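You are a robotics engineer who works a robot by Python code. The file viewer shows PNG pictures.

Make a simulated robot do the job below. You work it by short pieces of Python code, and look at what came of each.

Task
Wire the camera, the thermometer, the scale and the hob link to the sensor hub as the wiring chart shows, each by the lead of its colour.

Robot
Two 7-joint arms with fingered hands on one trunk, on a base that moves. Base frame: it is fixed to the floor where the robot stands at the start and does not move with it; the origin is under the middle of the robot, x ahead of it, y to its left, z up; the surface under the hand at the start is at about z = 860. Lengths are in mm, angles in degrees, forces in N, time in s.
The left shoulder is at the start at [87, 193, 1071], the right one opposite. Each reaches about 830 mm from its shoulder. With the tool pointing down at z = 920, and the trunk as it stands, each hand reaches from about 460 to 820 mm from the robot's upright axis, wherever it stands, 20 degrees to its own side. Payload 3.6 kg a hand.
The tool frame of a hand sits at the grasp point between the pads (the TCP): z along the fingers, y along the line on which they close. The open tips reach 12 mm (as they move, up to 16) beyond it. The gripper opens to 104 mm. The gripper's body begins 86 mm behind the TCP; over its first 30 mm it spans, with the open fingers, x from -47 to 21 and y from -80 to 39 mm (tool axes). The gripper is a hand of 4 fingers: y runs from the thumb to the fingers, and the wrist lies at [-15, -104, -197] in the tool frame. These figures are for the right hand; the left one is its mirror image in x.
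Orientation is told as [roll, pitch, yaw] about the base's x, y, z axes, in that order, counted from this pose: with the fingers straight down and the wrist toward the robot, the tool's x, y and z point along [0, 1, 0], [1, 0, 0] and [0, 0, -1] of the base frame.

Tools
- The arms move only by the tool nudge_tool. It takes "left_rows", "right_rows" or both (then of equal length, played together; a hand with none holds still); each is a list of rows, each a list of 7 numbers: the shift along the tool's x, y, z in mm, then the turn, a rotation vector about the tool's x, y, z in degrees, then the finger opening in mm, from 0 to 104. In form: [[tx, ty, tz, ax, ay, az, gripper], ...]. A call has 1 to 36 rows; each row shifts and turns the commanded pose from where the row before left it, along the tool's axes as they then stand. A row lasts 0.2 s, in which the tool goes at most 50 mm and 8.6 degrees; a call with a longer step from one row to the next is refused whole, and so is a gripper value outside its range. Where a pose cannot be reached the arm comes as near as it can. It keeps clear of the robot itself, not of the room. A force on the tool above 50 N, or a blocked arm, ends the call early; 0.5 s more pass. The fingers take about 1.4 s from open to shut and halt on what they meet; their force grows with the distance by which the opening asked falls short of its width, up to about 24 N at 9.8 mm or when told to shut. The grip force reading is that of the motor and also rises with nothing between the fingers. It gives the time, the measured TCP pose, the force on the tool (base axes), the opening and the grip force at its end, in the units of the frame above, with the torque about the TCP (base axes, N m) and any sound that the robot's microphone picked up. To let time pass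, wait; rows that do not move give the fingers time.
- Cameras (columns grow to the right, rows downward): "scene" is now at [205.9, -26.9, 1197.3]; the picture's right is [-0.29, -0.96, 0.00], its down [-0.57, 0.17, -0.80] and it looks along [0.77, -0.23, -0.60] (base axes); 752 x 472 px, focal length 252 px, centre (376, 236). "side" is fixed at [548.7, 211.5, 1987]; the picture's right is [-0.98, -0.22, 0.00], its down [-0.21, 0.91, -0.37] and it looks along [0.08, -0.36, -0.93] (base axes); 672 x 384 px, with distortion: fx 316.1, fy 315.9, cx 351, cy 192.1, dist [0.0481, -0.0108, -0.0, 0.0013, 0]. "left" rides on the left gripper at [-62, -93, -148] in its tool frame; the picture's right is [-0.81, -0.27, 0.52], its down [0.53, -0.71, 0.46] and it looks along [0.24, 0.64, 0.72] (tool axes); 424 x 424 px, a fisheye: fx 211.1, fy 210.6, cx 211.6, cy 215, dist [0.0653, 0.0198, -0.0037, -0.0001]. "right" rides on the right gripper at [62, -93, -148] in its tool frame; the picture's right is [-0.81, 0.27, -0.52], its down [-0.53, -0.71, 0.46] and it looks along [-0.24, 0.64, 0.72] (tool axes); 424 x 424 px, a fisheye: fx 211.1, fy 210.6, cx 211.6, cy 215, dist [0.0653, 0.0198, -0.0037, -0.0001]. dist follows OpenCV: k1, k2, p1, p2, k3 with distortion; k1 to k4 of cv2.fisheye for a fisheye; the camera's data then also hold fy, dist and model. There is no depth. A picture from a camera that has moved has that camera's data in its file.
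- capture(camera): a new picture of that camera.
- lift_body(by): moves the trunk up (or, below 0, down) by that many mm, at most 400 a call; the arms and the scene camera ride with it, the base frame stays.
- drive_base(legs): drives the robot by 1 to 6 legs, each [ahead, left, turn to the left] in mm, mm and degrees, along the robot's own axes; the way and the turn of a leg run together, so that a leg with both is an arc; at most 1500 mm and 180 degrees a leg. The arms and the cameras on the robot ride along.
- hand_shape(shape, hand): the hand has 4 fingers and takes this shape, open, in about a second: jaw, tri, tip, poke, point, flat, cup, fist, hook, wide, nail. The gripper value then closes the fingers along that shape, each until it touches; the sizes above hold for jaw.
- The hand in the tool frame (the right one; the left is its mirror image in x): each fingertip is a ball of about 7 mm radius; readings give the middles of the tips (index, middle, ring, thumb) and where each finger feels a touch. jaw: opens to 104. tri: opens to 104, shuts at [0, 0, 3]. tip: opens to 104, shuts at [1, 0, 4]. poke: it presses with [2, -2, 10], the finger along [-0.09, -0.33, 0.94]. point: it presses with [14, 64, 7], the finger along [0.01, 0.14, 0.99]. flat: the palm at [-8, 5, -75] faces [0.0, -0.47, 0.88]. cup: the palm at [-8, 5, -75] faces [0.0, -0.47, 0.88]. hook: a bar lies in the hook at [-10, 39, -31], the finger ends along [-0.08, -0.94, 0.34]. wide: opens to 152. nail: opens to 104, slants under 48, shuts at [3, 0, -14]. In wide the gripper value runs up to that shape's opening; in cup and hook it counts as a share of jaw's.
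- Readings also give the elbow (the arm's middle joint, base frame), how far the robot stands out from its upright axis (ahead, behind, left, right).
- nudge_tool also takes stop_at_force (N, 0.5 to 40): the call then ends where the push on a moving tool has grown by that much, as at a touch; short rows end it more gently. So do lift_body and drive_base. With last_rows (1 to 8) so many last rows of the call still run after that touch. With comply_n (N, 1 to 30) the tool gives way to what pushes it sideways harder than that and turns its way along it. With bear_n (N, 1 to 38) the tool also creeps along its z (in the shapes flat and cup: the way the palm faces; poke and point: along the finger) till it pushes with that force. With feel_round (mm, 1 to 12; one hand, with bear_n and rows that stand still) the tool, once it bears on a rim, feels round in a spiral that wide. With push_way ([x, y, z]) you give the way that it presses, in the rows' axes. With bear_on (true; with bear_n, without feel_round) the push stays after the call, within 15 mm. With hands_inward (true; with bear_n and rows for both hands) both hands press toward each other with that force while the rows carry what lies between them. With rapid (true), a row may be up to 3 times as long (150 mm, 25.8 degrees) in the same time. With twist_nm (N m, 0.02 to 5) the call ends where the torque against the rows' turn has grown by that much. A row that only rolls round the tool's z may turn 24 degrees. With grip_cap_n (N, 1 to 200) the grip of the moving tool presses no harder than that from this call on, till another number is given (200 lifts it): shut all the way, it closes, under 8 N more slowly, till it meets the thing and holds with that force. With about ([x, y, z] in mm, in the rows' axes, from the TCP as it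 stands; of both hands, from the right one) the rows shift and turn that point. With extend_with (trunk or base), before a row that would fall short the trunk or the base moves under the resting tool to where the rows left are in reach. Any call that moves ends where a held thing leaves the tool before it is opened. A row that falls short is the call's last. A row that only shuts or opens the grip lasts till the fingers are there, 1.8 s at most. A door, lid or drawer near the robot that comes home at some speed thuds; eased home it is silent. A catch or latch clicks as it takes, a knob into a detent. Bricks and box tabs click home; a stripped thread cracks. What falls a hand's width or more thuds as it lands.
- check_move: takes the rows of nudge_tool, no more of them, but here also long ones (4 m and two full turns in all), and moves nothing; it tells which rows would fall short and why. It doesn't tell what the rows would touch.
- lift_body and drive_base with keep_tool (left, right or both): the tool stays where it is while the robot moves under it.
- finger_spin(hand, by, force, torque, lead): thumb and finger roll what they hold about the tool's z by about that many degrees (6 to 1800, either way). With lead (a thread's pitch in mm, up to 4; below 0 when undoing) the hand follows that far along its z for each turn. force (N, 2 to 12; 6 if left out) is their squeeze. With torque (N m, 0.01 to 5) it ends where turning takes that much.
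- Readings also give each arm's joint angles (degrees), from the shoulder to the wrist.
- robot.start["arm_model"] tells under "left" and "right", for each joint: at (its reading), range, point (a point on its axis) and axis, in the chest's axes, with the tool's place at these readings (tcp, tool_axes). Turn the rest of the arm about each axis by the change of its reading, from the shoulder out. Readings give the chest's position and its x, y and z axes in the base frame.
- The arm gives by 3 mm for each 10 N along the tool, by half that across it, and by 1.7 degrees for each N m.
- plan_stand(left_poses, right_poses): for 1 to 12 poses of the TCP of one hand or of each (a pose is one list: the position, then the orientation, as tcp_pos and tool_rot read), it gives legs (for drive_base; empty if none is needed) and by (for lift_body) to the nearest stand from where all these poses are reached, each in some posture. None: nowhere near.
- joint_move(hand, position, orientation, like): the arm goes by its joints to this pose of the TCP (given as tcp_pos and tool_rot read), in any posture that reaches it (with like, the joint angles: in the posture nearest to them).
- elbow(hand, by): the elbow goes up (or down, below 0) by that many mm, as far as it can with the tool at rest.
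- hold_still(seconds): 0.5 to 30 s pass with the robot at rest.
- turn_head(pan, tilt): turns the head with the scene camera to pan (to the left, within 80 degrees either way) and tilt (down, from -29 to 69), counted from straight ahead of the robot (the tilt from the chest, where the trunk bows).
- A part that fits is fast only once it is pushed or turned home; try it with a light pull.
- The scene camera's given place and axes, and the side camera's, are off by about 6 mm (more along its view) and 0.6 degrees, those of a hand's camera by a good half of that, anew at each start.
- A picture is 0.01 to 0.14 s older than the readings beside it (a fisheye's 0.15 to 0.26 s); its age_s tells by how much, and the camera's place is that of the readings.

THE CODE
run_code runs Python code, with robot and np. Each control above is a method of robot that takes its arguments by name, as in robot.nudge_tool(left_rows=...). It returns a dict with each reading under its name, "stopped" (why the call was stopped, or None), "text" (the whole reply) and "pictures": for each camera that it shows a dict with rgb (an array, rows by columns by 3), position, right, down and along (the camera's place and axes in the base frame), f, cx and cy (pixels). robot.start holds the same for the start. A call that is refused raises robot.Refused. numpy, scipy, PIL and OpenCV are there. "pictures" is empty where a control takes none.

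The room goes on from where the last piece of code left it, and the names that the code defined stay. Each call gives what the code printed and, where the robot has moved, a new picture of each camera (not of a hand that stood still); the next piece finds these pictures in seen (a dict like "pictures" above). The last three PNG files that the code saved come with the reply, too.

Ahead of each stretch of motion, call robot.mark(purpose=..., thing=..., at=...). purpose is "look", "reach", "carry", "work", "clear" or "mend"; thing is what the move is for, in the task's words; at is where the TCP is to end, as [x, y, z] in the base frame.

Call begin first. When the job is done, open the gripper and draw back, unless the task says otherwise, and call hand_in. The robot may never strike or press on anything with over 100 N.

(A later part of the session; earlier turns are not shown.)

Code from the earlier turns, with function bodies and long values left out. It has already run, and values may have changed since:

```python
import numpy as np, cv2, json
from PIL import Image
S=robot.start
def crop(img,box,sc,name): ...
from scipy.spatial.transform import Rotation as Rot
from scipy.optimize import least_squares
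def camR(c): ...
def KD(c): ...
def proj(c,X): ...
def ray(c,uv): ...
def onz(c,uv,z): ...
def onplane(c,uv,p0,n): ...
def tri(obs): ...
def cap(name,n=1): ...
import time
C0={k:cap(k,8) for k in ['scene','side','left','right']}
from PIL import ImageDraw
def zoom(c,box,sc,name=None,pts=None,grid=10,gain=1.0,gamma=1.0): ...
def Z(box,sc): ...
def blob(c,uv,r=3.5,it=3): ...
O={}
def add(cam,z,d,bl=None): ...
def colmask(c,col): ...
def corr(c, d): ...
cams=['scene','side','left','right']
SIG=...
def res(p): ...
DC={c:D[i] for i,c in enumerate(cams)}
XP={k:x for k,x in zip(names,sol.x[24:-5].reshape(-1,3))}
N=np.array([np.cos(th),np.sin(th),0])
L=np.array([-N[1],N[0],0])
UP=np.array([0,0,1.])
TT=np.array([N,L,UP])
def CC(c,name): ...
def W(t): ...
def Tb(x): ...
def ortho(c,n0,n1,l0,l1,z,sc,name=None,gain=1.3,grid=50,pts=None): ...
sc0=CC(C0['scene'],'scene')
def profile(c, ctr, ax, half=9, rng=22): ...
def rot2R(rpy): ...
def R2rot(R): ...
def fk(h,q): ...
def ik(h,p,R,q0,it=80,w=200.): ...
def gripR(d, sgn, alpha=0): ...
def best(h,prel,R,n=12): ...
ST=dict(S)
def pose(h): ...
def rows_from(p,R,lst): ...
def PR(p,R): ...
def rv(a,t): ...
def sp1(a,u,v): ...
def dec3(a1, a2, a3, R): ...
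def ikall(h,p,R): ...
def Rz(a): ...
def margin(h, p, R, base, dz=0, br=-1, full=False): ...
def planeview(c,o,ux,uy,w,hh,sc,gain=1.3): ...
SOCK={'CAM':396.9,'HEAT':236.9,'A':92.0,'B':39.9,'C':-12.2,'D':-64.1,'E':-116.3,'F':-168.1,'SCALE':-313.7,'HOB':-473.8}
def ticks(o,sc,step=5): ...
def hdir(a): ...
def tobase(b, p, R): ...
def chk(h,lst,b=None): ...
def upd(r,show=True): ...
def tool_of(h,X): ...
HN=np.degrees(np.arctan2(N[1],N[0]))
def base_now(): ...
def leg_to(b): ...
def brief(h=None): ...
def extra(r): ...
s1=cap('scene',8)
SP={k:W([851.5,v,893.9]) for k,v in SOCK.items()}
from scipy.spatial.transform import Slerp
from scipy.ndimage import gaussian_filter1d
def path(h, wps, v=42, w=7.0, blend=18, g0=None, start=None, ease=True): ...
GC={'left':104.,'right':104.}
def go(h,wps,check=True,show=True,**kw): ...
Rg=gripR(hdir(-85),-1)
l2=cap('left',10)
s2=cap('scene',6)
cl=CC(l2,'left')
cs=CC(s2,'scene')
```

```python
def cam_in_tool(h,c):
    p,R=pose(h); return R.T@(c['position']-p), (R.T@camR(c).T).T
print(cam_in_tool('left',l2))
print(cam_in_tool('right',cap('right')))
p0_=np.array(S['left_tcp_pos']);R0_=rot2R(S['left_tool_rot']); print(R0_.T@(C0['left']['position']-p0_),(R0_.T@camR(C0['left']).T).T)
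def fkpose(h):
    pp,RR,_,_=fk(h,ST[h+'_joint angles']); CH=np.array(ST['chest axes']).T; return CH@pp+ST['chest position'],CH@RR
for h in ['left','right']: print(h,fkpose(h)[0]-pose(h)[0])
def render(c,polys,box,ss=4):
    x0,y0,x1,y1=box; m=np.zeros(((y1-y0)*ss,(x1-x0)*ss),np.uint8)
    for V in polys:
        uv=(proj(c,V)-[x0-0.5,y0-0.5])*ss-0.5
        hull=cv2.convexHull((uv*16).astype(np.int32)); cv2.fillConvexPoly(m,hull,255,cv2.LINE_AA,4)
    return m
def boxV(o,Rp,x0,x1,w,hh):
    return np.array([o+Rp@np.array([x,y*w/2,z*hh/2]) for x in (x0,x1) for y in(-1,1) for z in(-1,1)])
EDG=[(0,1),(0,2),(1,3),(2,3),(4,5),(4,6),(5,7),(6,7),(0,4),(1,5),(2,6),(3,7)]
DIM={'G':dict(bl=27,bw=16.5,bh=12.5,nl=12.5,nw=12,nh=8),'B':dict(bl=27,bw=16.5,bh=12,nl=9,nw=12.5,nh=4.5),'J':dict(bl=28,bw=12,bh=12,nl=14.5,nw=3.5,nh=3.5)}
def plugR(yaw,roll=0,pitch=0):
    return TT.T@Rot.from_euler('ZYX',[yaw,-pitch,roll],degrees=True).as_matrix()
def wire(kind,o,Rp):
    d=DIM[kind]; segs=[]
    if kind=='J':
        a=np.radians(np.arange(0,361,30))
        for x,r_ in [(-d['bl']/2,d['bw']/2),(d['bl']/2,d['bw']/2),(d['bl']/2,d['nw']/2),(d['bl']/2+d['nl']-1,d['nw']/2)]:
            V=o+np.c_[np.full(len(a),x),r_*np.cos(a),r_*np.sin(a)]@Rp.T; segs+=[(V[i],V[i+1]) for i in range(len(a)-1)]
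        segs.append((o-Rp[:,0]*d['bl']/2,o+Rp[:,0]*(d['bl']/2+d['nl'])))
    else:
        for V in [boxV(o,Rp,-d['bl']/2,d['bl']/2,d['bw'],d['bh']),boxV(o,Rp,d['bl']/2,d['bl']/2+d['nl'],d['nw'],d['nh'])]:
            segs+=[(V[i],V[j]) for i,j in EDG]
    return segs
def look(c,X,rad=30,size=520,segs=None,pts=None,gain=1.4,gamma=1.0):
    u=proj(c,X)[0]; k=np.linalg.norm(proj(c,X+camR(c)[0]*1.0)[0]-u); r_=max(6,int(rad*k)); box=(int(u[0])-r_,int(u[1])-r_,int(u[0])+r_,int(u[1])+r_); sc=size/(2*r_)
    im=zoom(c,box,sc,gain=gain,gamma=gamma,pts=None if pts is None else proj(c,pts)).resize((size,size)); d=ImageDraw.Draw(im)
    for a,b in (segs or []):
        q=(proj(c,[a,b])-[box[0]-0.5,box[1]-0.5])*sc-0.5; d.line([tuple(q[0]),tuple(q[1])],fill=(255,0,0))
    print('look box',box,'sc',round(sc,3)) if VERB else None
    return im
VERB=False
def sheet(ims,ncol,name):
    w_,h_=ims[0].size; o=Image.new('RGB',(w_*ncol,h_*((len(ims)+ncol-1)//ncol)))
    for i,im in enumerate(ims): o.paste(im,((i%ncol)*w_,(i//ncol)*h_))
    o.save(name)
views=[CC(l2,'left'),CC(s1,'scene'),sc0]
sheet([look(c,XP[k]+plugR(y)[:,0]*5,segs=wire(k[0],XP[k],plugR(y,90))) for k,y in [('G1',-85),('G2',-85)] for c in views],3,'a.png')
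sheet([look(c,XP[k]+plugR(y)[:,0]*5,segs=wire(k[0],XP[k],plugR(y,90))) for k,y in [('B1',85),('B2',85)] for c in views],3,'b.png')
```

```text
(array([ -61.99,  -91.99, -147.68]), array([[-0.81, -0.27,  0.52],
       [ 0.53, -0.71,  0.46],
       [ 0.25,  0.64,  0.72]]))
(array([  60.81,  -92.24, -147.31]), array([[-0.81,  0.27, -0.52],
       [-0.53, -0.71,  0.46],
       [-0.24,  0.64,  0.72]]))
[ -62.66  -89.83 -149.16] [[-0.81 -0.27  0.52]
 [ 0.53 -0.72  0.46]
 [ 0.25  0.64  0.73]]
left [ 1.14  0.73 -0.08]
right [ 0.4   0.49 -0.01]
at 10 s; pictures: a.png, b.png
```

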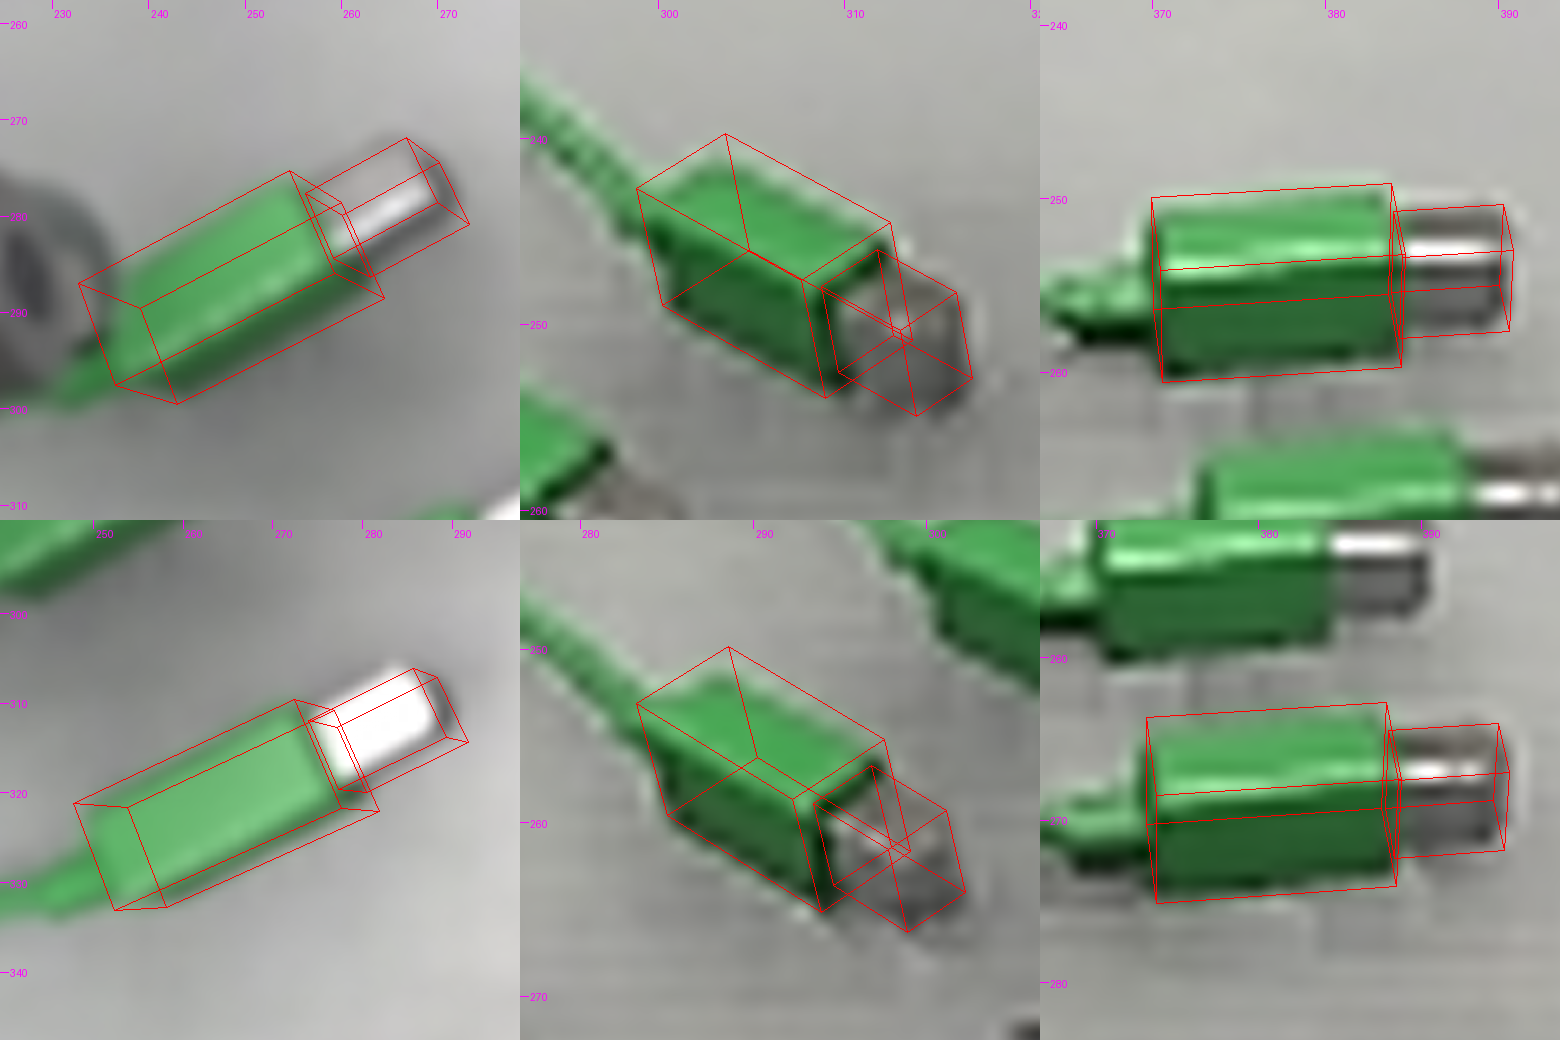

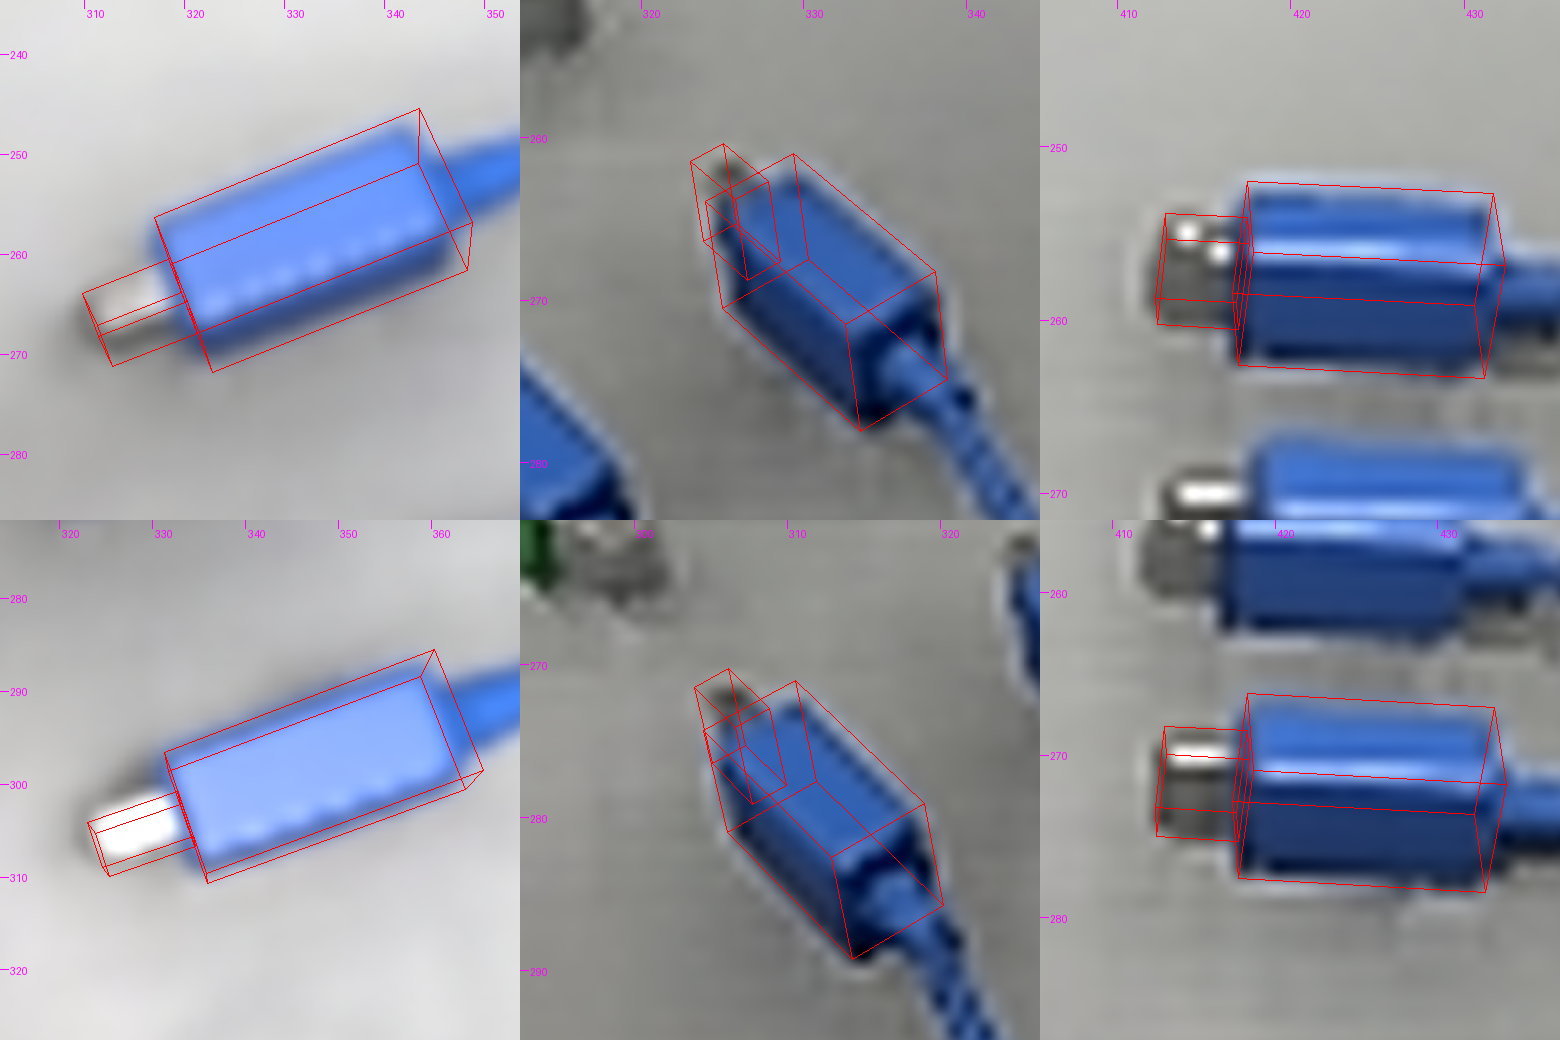

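```python
DIM['G'].update(bl=26,bw=16,bh=11.5); DIM['B'].update(bl=26,bw=16,bh=11.3)
VIEWS=[]
for cn in cams:
    VIEWS.append(dict(cam=cn,c=C0[cn],stand=0 if cn!='side' else None,obs={k:v[cn] for k,v in O.items() if cn in v and (len(v)>1 or k=='sHOB')}))
XP['sHOB']=SP['HOB']
def addview(cn,c,stand,socks,extra_=None,show=True,shift=(0,0)):
    cc=CC(c,cn); ob={}
    for k in socks:
        X=XP['s'+k]; u=proj(cc,X)[0]; kk=np.linalg.norm(proj(cc,X+L*1.0)[0]-u)
        r_=(2.5+2.5*kk) if k in('A','E','F','HEAT','SCALE') else (2.0+8*kk)
        ob['s'+k]=blob(c,u+shift,r_,it=5)
        if show: print(k,np.round(np.array(ob['s'+k])-u,2),end=' ')
    if show: print()
    ob.update(extra_ or {}); v=dict(cam=cn,c={a:b for a,b in c.items() if a!='rgb'},stand=stand,obs=ob); VIEWS.append(v); return v
z=Z((290,140),8); z2=Z((490,190),7); z3=Z((275,232),18)
addview('scene',s1,1,['CAM','HEAT','A','B','C','D','E','F','SCALE','HOB'],dict(hubTLF=z(577,243),hubTLB=z(778,158),hubTRF=z(1460,551),heatTLF=z(271,135),heatTRF=z(440,200),heatTRB=z(643,121),camTRF=z(178,104),hobTLF=z2(843,467),hobTRF=z2(1480,683),hobTLB=z2(888,259),scaleTLF=z2(111,215),hobBLF=z2(697,683),scaleBLF=z2(47,412),B1=z3(1027,690),B2=z3(683,884)),shift=(0.8,0.3))
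addview('scene',s2,1,['HEAT','A','B','C','D','E','F','SCALE','HOB'],shift=(0.8,0.3))
z=Z((130,10),6); z2=Z((295,235),13); z3=Z((215,255),13)
addview('left',l2,1,['A','B','C','D','E','F','SCALE'],dict(hubTLF=z(67,887),hubTLB=z(82,718),hubTRF=z(1012,270),hubTRB=z(842,205),scaleTLF=z(1220,178),scaleBLF=z(1263,388),b2=z(161,147),g1=z(232,95),B1=z2(488,314),B2=z2(680,830),G2=z3(650,864)))
def BA(verbose=True):
    global DC,XP,N,L,TT,SOCK,SP,HN,ZS,ZT,NF,STD
    nm=sorted({k for v in VIEWS for k in v['obs']}); ix={k:i for i,k in enumerate(nm)}
    st=sorted({v['stand'] for v in VIEWS if v['stand'] is not None}); nv=len(VIEWS)
    o1=24; o2=o1+6*nv; o3=o2+3*len(st); o4=o3+3*len(nm)
    issock=lambda k:k[0]=='s' and k[1].isupper()
    SG=dict(SIG); SG['scene']=[4,4,9,.4,.4,.4]
    pre=[(np.array([ix[k] for k in v['obs']]),np.array(list(v['obs'].values())),np.array([0.15 if issock(k) else 0.5 for k in v['obs']])) for v in VIEWS]
    def camv(p,i):
        v=VIEWS[i]; c=corr(v['c'],p[6*cams.index(v['cam']):][:6]+p[o1+6*i:o1+6*i+6])
        if v['stand'] is not None:
            a=p[o2+3*st.index(v['stand']):][:3]; c['position']=c['position']+np.r_[a[:2],0]
            Rr=Rz(a[2]); c['right'],c['down'],c['along']=Rr@c['right'],Rr@c['down'],Rr@c['along']
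        return c
    def f(p):
        X=p[o3:o4].reshape(-1,3); zs,zt,zb,th,dd=p[o4:]; n=np.array([np.cos(np.radians(th)),np.sin(np.radians(th)),0])
        r=[p[:24]/np.concatenate([SG[c] for c in cams]),p[o1:o2]/np.tile([.35,.35,.35,.04,.04,.04],nv),p[o2:o3]/np.tile([.4,.4,.03],len(st))]
        for i,(idx,uv,s) in enumerate(pre): r.append(((proj(camv(p,i),X[idx])-uv)/s[:,None]).ravel())
        for j,k in enumerate(nm):
            if issock(k): r.append([(X[j,2]-zs)/0.1,(X[j]@n-dd)/0.15])
            elif len(k)>3 and k[-3]=='T':
                r.append([(X[j,2]-zt)/0.5])
                if k[-1]=='F': r.append([(X[j]@n-dd)/0.7])
            elif len(k)>3 and k[-3]=='B': r.append([(X[j,2]-zb)/0.7,(X[j]@n-dd)/0.7])
            elif k in('G1','G2','B1','B2'): r.append([(X[j,2]-zb-8)/0.4])
            elif k in('R1','R2'): r.append([(X[j,2]-zb-6)/0.4])
        r.append([(zb-ZPRI[0])/ZPRI[1]])
        return np.concatenate(r)
    p0=np.r_[np.concatenate([DC[c] for c in cams]),np.zeros(o3-o1),np.concatenate([XP[k] for k in nm]),893.9,931,860.4,HN,851.5]
    s=least_squares(f,p0,loss='soft_l1',max_nfev=25); p=s.x
    DC={c:p[6*i:6*i+6] for i,c in enumerate(cams)}; XP.update({k:p[o3+3*i:o3+3*i+3] for k,i in ix.items()})
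    ZS,_,ZT,HN,NF=p[o4:]; N=np.array([np.cos(np.radians(HN)),np.sin(np.radians(HN)),0]); L=np.array([-N[1],N[0],0]); TT=np.array([N,L,UP])
    SOCK={k:float(XP['s'+k]@L) for k in SOCK}; SP={k:W([NF,v,ZS]) for k,v in SOCK.items()}
    if verbose:
        print('rms',np.sqrt(np.mean(s.fun**2)),'zs,zt,ztable,head,nface',p[o4:]); print({k:round(v,1) for k,v in SOCK.items()})
        print(p[:24].reshape(4,6)); print('view noise',np.abs(p[o1:o2].reshape(-1,6)).max(0),'stands',p[o2:o3])
ZPRI=(860,2)
t=time.time(); BA(); print(time.time()-t)
for k in ['G1','G2','B1','B2','R1','R2']: print(k,Tb(XP[k]))
views=[CC(l2,'left'),CC(s1,'scene'),CC(C0['scene'],'scene')]
sheet([look(c,XP[k]+plugR(y)[:,0]*5,segs=wire(k[0],XP[k],plugR(y,90))) for k,y in [('G1',-85),('G2',-85)] for c in views],3,'a.png')
```

```text
CAM [0.49 0.65] HEAT [0.16 0.24] A [0.6  0.37] B [0.5  0.28] C [0.58 0.24] D [0.61 0.16] E [0.66 0.05] F [0.95 0.14] SCALE [ 1.35 -0.  ] HOB [3.02 0.15] 
HEAT [0.63 0.59] A [0.51 0.36] B [0.54 0.23] C [0.49 0.12] D [0.69 0.12] E [0.77 0.04] F [0.94 0.03] SCALE [ 1.45 -0.04] HOB [3.15 0.12] 
A [ 0.4 -0.2] B [0.29 0.07] C [0.18 0.24] D [0.13 0.38] E [0.04 0.62] F [0.09 0.68] SCALE [-0.34  1.06] 
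rms 0.48253467940791933 zs,zt,ztable,head,nface [893.71 930.87 859.84 -16.39 854.3 ]
{'CAM': 396.2, 'HEAT': 235.9, 'A': 90.4, 'B': 38.2, 'C': -14.0, 'D': -66.1, 'E': -118.4, 'F': -170.6, 'SCALE': -316.5, 'HOB': -477.7}
[[ 4.13  1.18 15.96  0.37  0.04 -0.05]
 [-0.1  -0.53 -2.74  0.25  0.09  0.12]
 [-0.17  2.24  1.04 -0.11 -0.16  0.16]
 [ 2.66  0.62 -2.93  0.09 -0.01  0.05]]
view noise [0.05 0.14 0.19 0.01 0.02 0.05] stands [-0.01  0.18 -0.01  0.01 -0.18  0.01]
2.909681797027588
G1 [591.51  21.23 867.81]
G2 [552.17  15.37 867.81]
B1 [582.24 -69.07 867.8 ]
B2 [542.35 -64.78 867.78]
R1 [501.96  -5.76 865.79]
R2 [463.1   -1.54 865.81]
at 10 s; pictures: a.png
```

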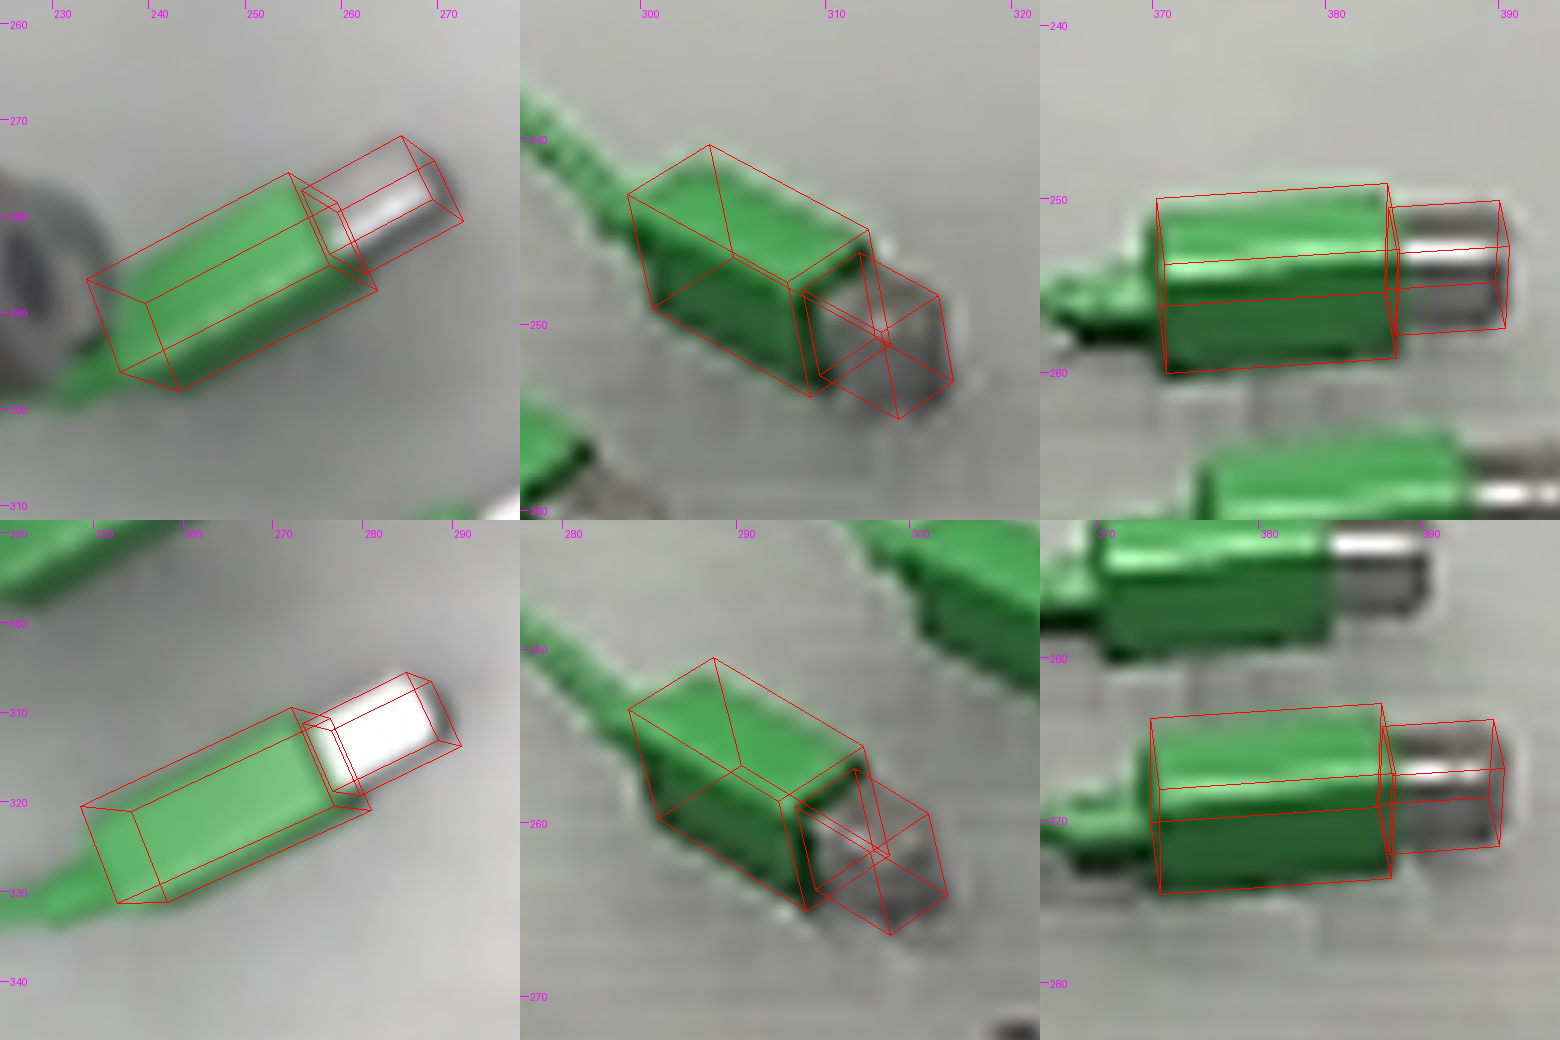

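```python
MS={'left':[],'right':[]}
def logmount(h,c,p=None,R=None):
    if p is None: p,R=pose(h)
    MS[h].append((R.T@(c['position']-p),R.T@camR(c).T))
for h in MS: logmount(h,C0[h],np.array(S[h+'_tcp_pos']),rot2R(S[h+'_tool_rot']))
logmount('left',l2); logmount('right',cap('right'))
def mount(h):
    pri=np.array([-62 if h=='left' else 62,-93,-148.])
    t=(np.sum([a for a,b in MS[h]],0)+3*pri)/(len(MS[h])+3)
    return t,Rot.from_matrix(np.array([b for a,b in MS[h]])).mean().as_matrix()
def toolfrom(h,c):
    t,Rm=mount(h); R=camR(c).T@Rm.T; return c['position']-R@t,R
_tp={}
def tpose(h):
    key=(h,ST['time'])
    if key not in _tp:
        c=cap(h); logmount(h,c); _tp[key]=c
    return toolfrom(h,_tp[key])
def go(h,wps,check=True,show=True,tail=0,**kw):
    pk={k:kw.pop(k) for k in ['v','w','blend','g0','start','ease'] if k in kw}
    if 'start' not in pk: pk['start']=tpose(h)
    rows=path(h,wps,**pk)+[[0,0,0,0,0,0,float(wps[-1][2])]]*tail
    if check:
        t=robot.check_move(**{h+'_rows':rows})['text']
        if 'every row is in reach' not in t: print('NOT MOVED',t); return None
    r=upd(robot.nudge_tool(**{h+'_rows':rows},**kw),False); GC[h]=wps[-1][2]
    if show:
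        extra(r); brief(h); p,R=tpose(h); print('  true tcp',Tb(p),'err',Tb(p-wps[-1][0]),'rot err',Tb(np.degrees(Rot.from_matrix(R@wps[-1][1].T).as_rotvec())))
    return r
def raw(h,rows,**kw):
    r=upd(robot.nudge_tool(**{h+'_rows':[[float(x) for x in a] for a in rows]},**kw),False); GC[h]=rows[-1][6]
    extra(r); brief(h); p,R=tpose(h); print('  true tcp',Tb(p)); return r
d=hdir(-85); Rg=gripR(d,-1); yv=Rg[:,1]
pt=XP['G1']+1.2*yv-2.0*d+26*yv; pt[2]=887.5
robot.mark(purpose='work',thing='green lead, first plug: roll it onto its broad side',at=[float(x) for x in pt+15*yv])
r=go('left',[(pt,Rg,40)],v=20)
r=raw('left',[[0,0,0,0,0,0,40]]*4,bear_n=2)
```

```text
> left_touch: [-, -, -, [-1.7, -32.1, 11.7]]
  > left joints allow a turn about the tool's z of: [180.0, -80.0]
t 11.7 stopped: None base [ 181.5 -420.9   -0.1] chest [125.4, -474.6, 1076.4]
left tcp(T) [618.55  25.49 889.4 ] rot [-0.2, 0.0, -11.5] F(T) [-0.95  0.03  3.6 ] M [-0.03  0.08  0.01] w 39.4 gf 0.1
  tips [[-8.2, 26.9, 3.5], [9.6, 27.3, 4.0], [25.1, -7.5, -54.6], [-0.8, -28.2, 3.3]] q [115.8, 103.8, -78.9, 119.0, 78.5, -56.9, 25.1] elbow(T) [ 230.84   82.71 1079.8 ]
  true tcp [618.94  25.57 888.51] err [ 0.51 -0.03  1.01] rot err [-0.24 -0.03 -0.11]
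  > left_mean force: [0.0, -0.13, 2.06]
  > left_touch: [-, -, -, [-3.7, -30.7, 12.9]]
  > right_mean force: [0.05, 0.07, -0.06]
  > left joints allow a turn about the tool's z of: [180.0, -80.0]
t 13.0 stopped: None base [ 181.5 -420.9   -0.1] chest [125.7, -474.5, 1076.4]
left tcp(T) [618.48  25.37 889.  ] rot [-0.2, 0.1, -11.5] F(T) [-0.89 -0.16  1.6 ] M [-0.02  0.06  0.  ] w 40.6 gf 0.1
  tips [[-8.2, 26.9, 3.5], [9.6, 27.3, 4.0], [25.1, -7.5, -54.6], [0.0, -28.0, 2.2]] q [115.7, 103.7, -78.8, 119.0, 78.5, -57.0, 25.1] elbow(T) [ 229.32   84.34 1079.1 ]
  true tcp [618.34  25.14 888.38]
at 13 s; pictures: scene, left, side
```

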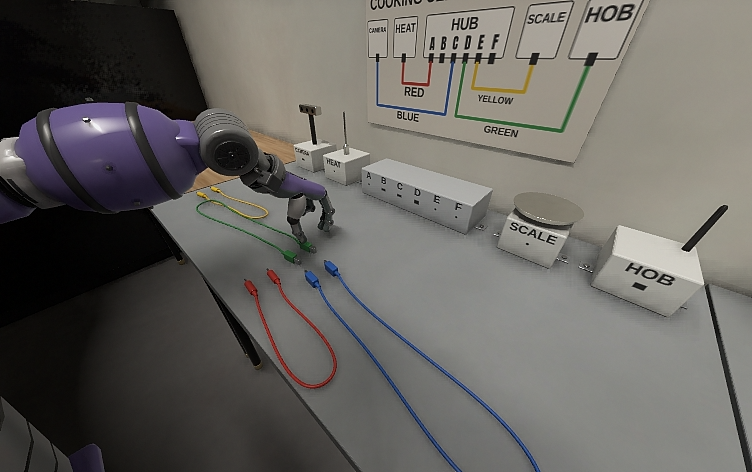

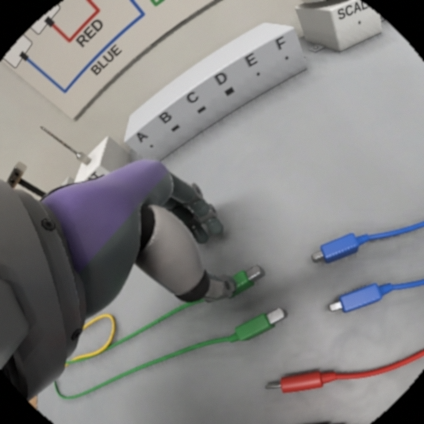

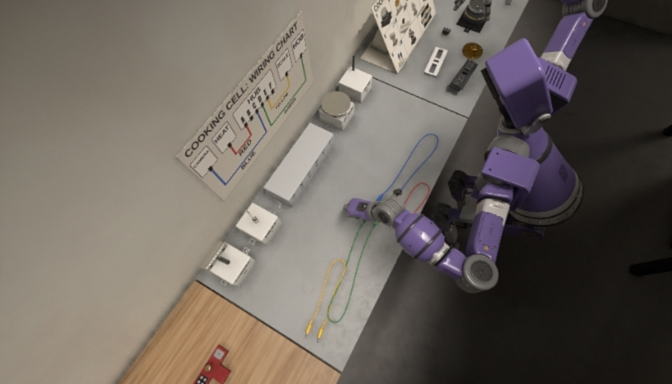

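```python
def seqrows(pts,g):
    out=[];prev=np.zeros(3)
    for a in pts:
        a=np.array(a,float); out.append(list(a-prev)+[0,0,0,g]); prev=a
    return out
pts=[(0,2,-2.5),(0,5,-2),(0,5.5,0.3),(0,7.5,0),(0,10,-0.3),(0,12.5,0),(0,15,0.6),(0,17,1.3),(0,19,2.2),(0,22,2),(0,25,-2),(0,24,-8),(0,10,-12),(0,-6,-12),(0,-13,-10)]
r=raw('left',seqrows(pts,40))
l3=cap('left',6); s3=cap('scene',4)
Xg=XP['G1']+13.75*yv; Xg[2]=ZT+5.75
sheet([look(c,Xg+d*5,segs=wire('G',Xg,plugR(-85,0)),size=700,rad=35) for c in [CC(l3,'left'),CC(s3,'scene')]],2,'a.png')
```

```text
> left joints allow a turn about the tool's z of: [190.0, -80.0]
t 16.5 stopped: None base [ 181.5 -420.9   -0.1] chest [125.9, -474.4, 1076.4]
left tcp(T) [604.16  24.08 897.3 ] rot [-0.2, 0.0, -11.4] F(T) [-0.45  0.81 -0.7 ] M [ 0.    0.02 -0.03] w 40.2 gf 0.1
  tips [[-8.2, 26.9, 3.5], [9.6, 27.3, 4.0], [25.1, -7.5, -54.6], [0.3, -28.4, 2.4]] q [114.9, 106.3, -76.5, 121.2, 80.1, -57.8, 24.7] elbow(T) [ 216.4    78.67 1081.  ]
  true tcp [605.37  24.19 898.3 ]
at 16 s; pictures: scene, left, side, a.png
```

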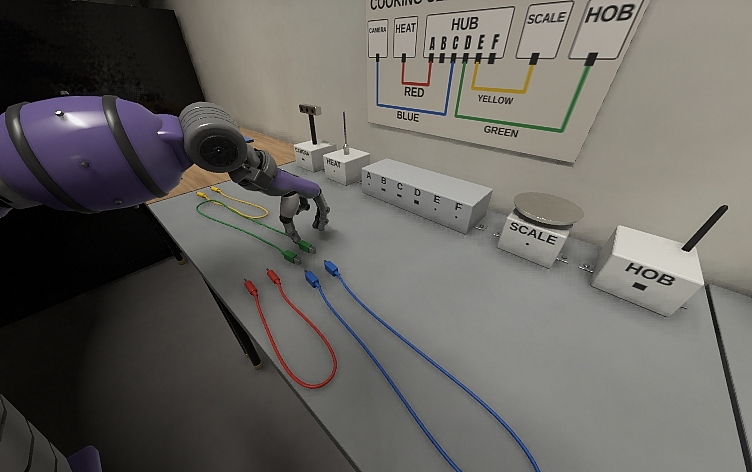

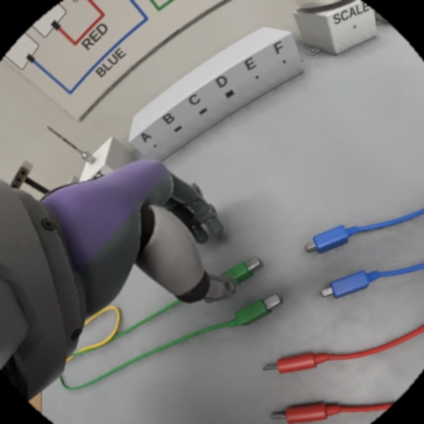

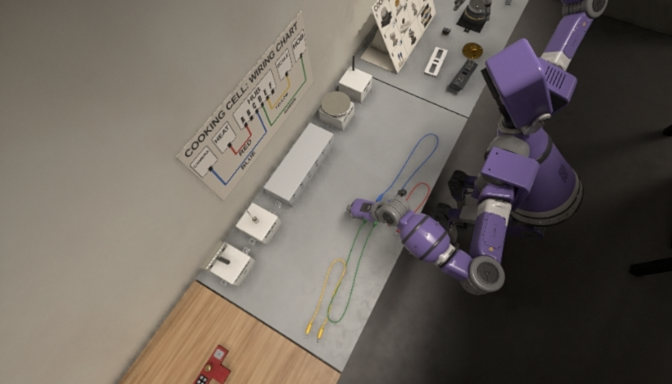

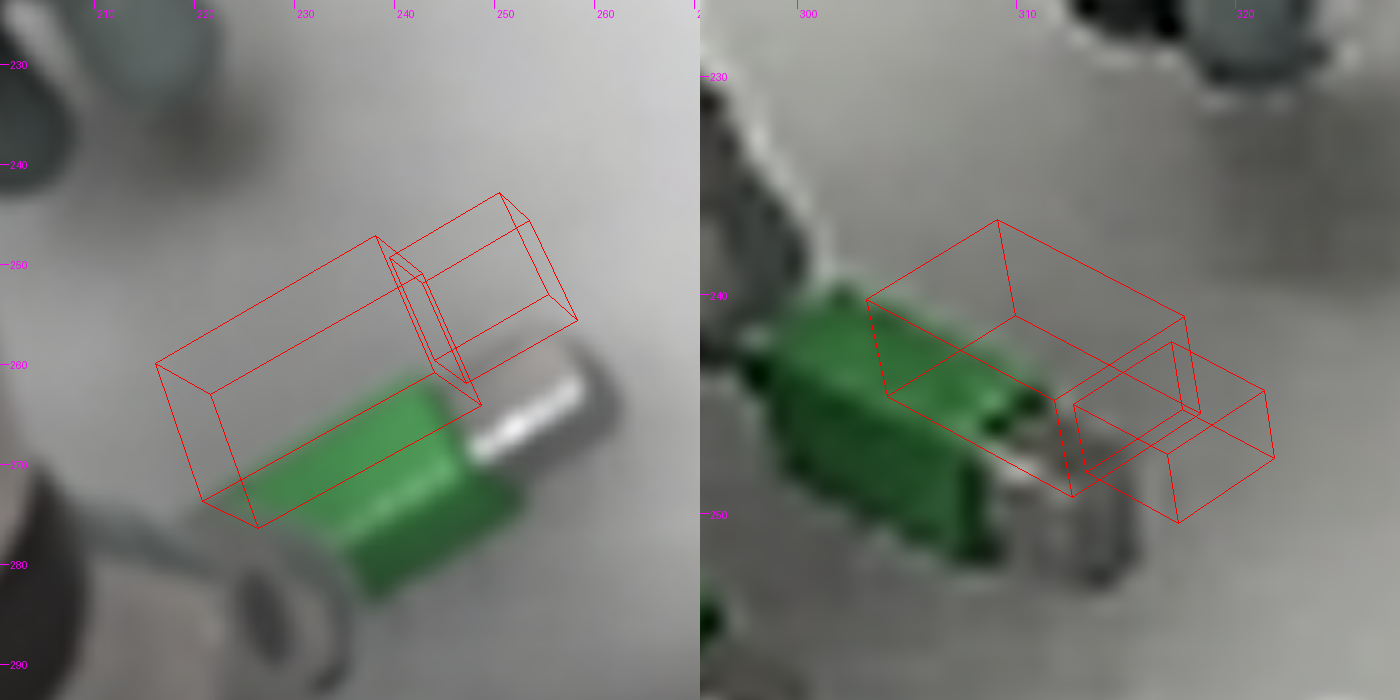

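```python
sheet([look(c,XP[k]+d*5,segs=wire('G',XP[k],plugR(-85,90)),size=520,rad=35) for k in ['G1','G2'] for c in [CC(l3,'left'),CC(s3,'scene'),CC(s2,'scene')]],3,'a.png')
p,R=tpose('left')
sheet([look(c,p+R@np.array([0,0,-10]),pts=[p+R@np.array(t) for t in ST['left_fingertips']],size=780,rad=70,gain=2,gamma=0.7) for c in [CC(l3,'left'),CC(s3,'scene')]],2,'b.png')
a=ortho(CC(s2,'scene'),470,680,-40,480,862,2.5,grid=20); b=ortho(CC(s3,'scene'),470,680,-40,480,862,2.5,grid=20); sheet([a,b],1,'c.png')
```

```text
at 16 s; pictures: a.png, b.png, c.png
```

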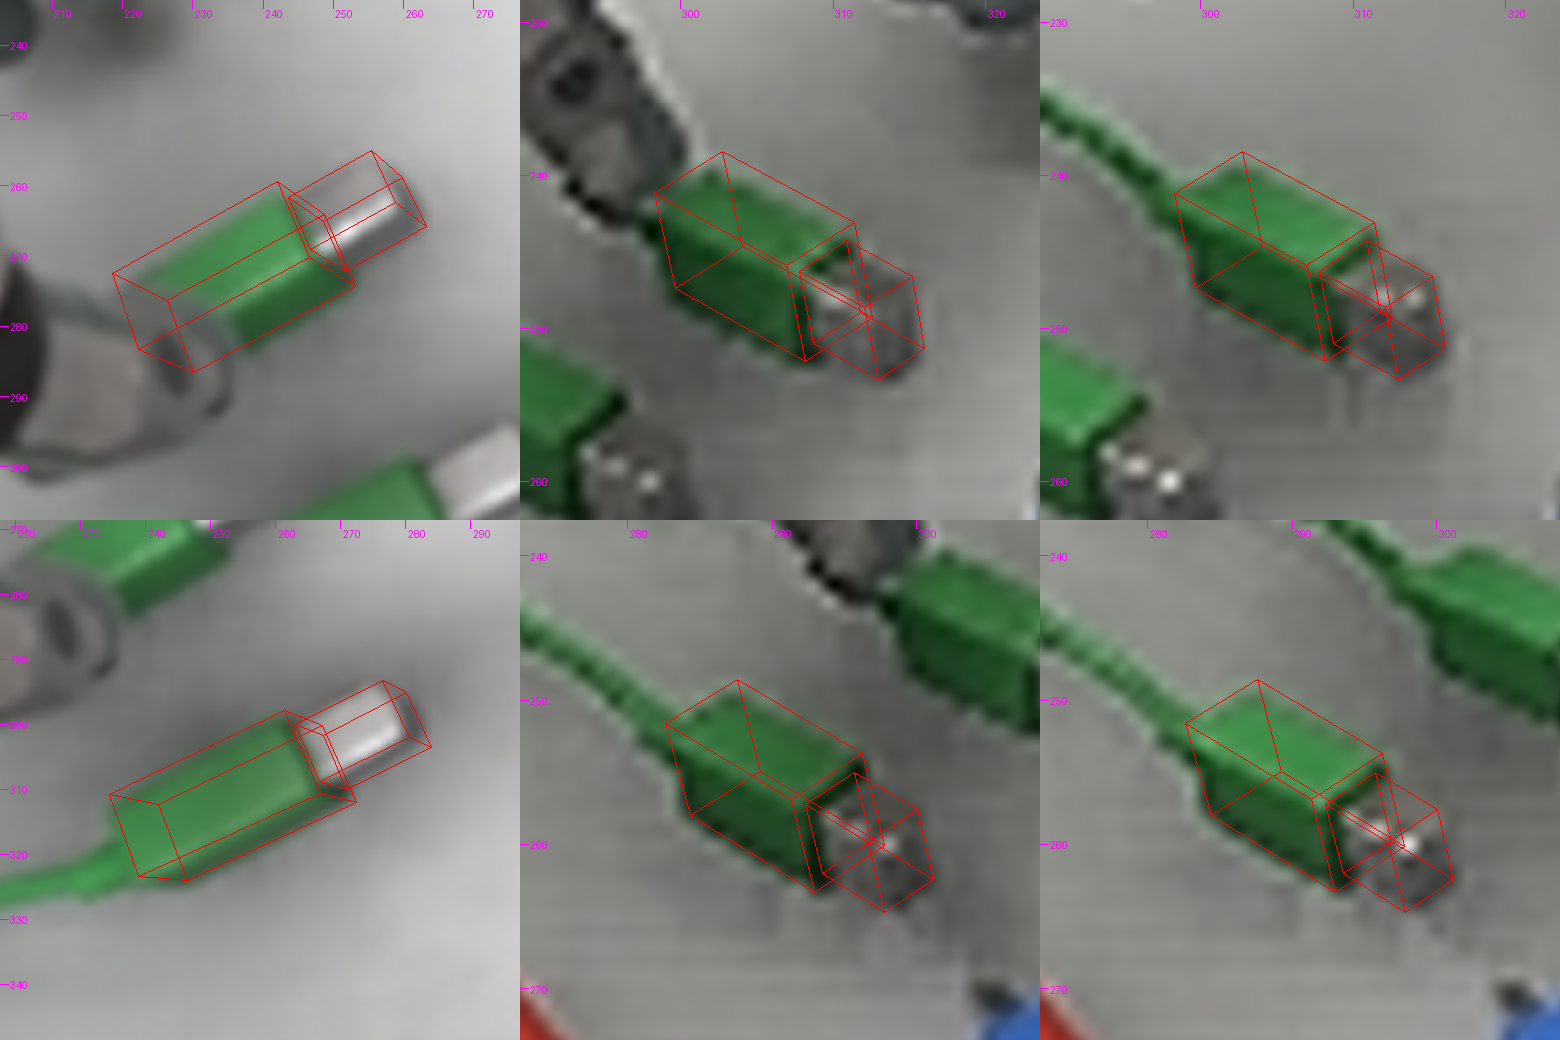

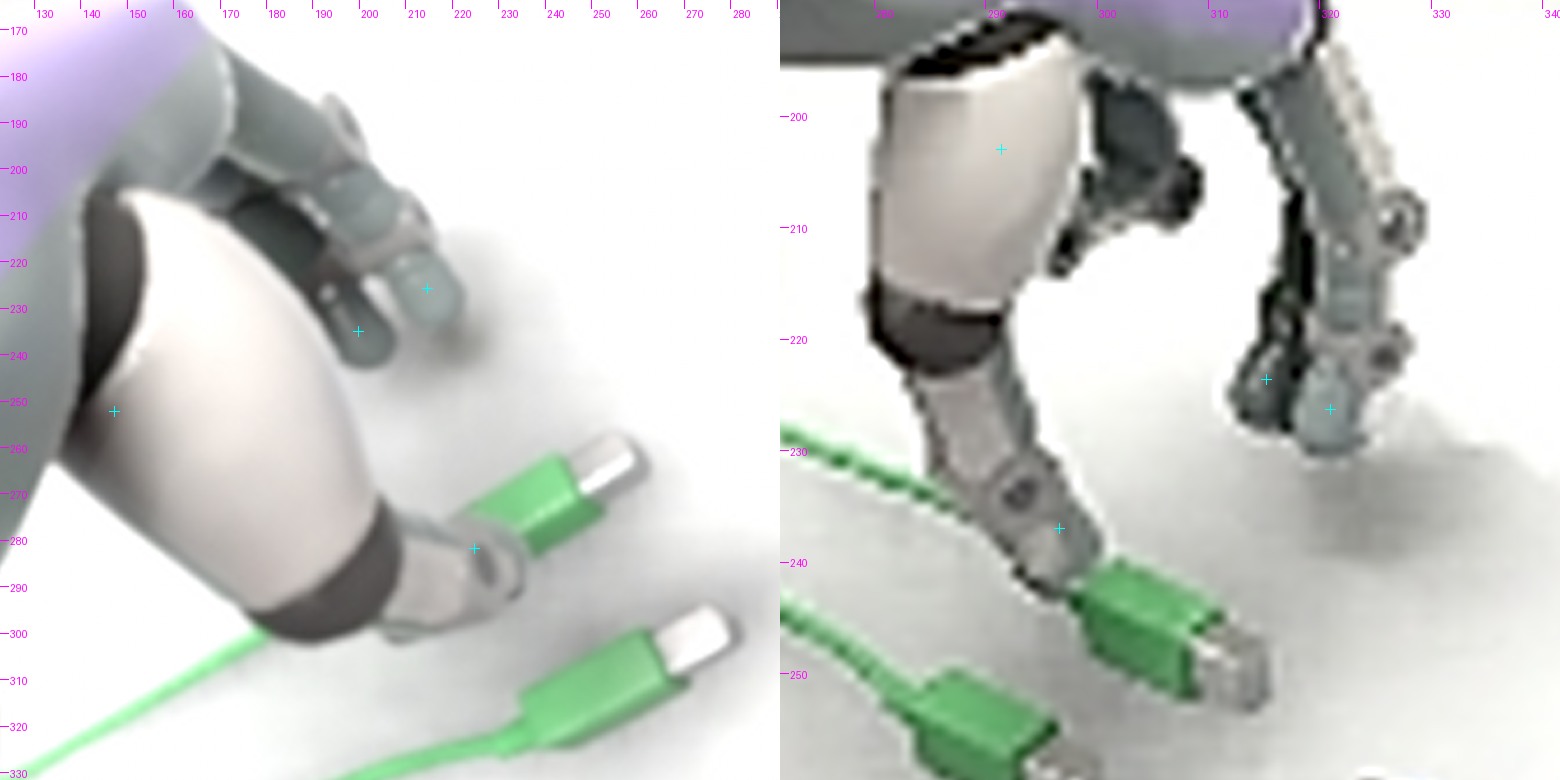

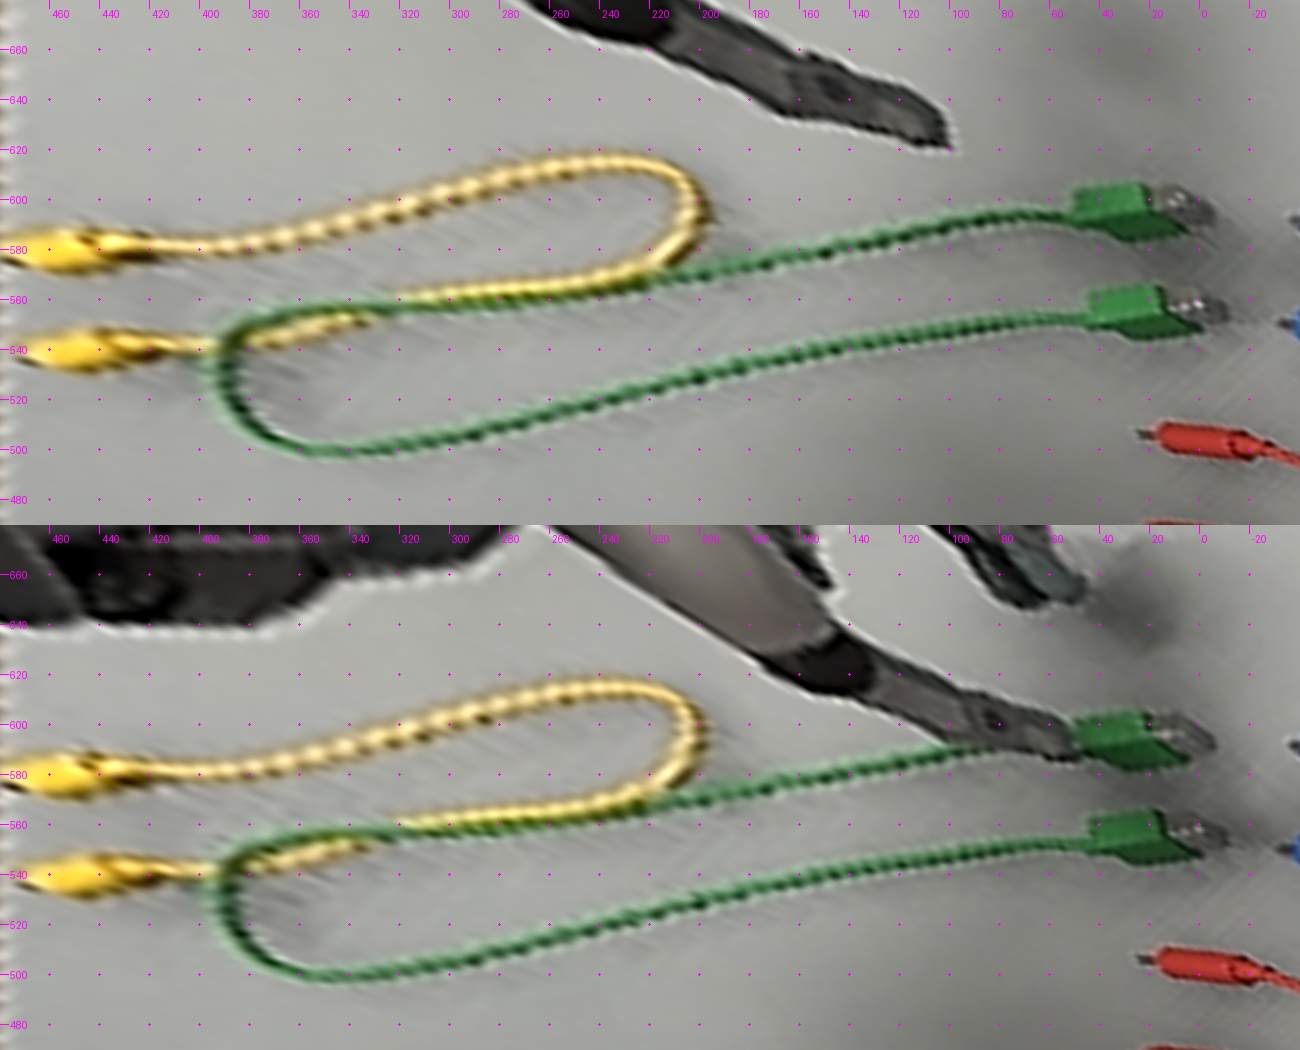

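```python
pt=XP['G1']+(1.5+31.4)*yv-2.0*d; pt[2]=888.3
robot.mark(purpose='mend',thing='green lead, first plug: roll it onto its broad side',at=[float(x) for x in pt+15*yv])
r=go('left',[(pt+UP*6-yv*2,Rg,40),(pt,Rg,40)],v=14,blend=3)
r=raw('left',[[0,0,0,0,0,0,40]]*2+[[0,2,0,0,0,0,40]]*5,bear_n=2.5)
l4=cap('left',4); s4=cap('scene',4)
sheet([look(c,XP['G1']+d*5,segs=wire('G',XP['G1'],plugR(-85,90)),size=700,rad=35) for c in [CC(l4,'left'),CC(s4,'scene')]],2,'a.png')
```

```text
> left_touch: [-, -, -, [-4.4, -32.1, 12.4]]
  > left joints allow a turn about the tool's z of: [180.0, -80.0]
t 17.6 stopped: None base [ 181.5 -420.9   -0.1] chest [125.8, -474.5, 1076.4]
left tcp(T) [624.42  26.8  889.6 ] rot [0.2, 0.4, -11.4] F(T) [0.3 0.4 1.8] M [0.01 0.01 0.04] w 40.2 gf 0.1
  tips [[-8.2, 26.9, 3.5], [9.6, 27.3, 4.0], [25.1, -7.5, -54.6], [0.3, -28.4, 2.4]] q [113.5, 102.6, -76.8, 117.9, 78.4, -57.2, 25.2] elbow(T) [ 234.35   84.26 1081.2 ]
  true tcp [623.28  27.28 887.77] err [-0.83  1.19 -0.53] rot err [ 0.15  0.38 -0.15]
  > left_touch: [-, -, -, [-4.7, -30.4, 11.8]]
  > left joints allow a turn about the tool's z of: [180.0, -80.0]
t 19.5 stopped: None base [ 181.5 -420.9   -0.1] chest [125.9, -474.5, 1076.3]
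left tcp(T) [634.25  27.4  887.2 ] rot [0.2, 0.4, -11.4] F(T) [0.3 0.4 1.8] M [ 0.02  0.04 -0.03] w 39.1 gf 0.1
  tips [[-8.2, 26.9, 3.5], [9.6, 27.3, 4.0], [25.1, -7.5, -54.6], [-0.3, -26.8, 3.8]] q [113.2, 100.7, -76.4, 116.1, 78.2, -57.5, 25.0] elbow(T) [ 245.54   83.07 1077.7 ]
  true tcp [632.35  27.22 889.03]
at 20 s; pictures: scene, left, side, a.png
```

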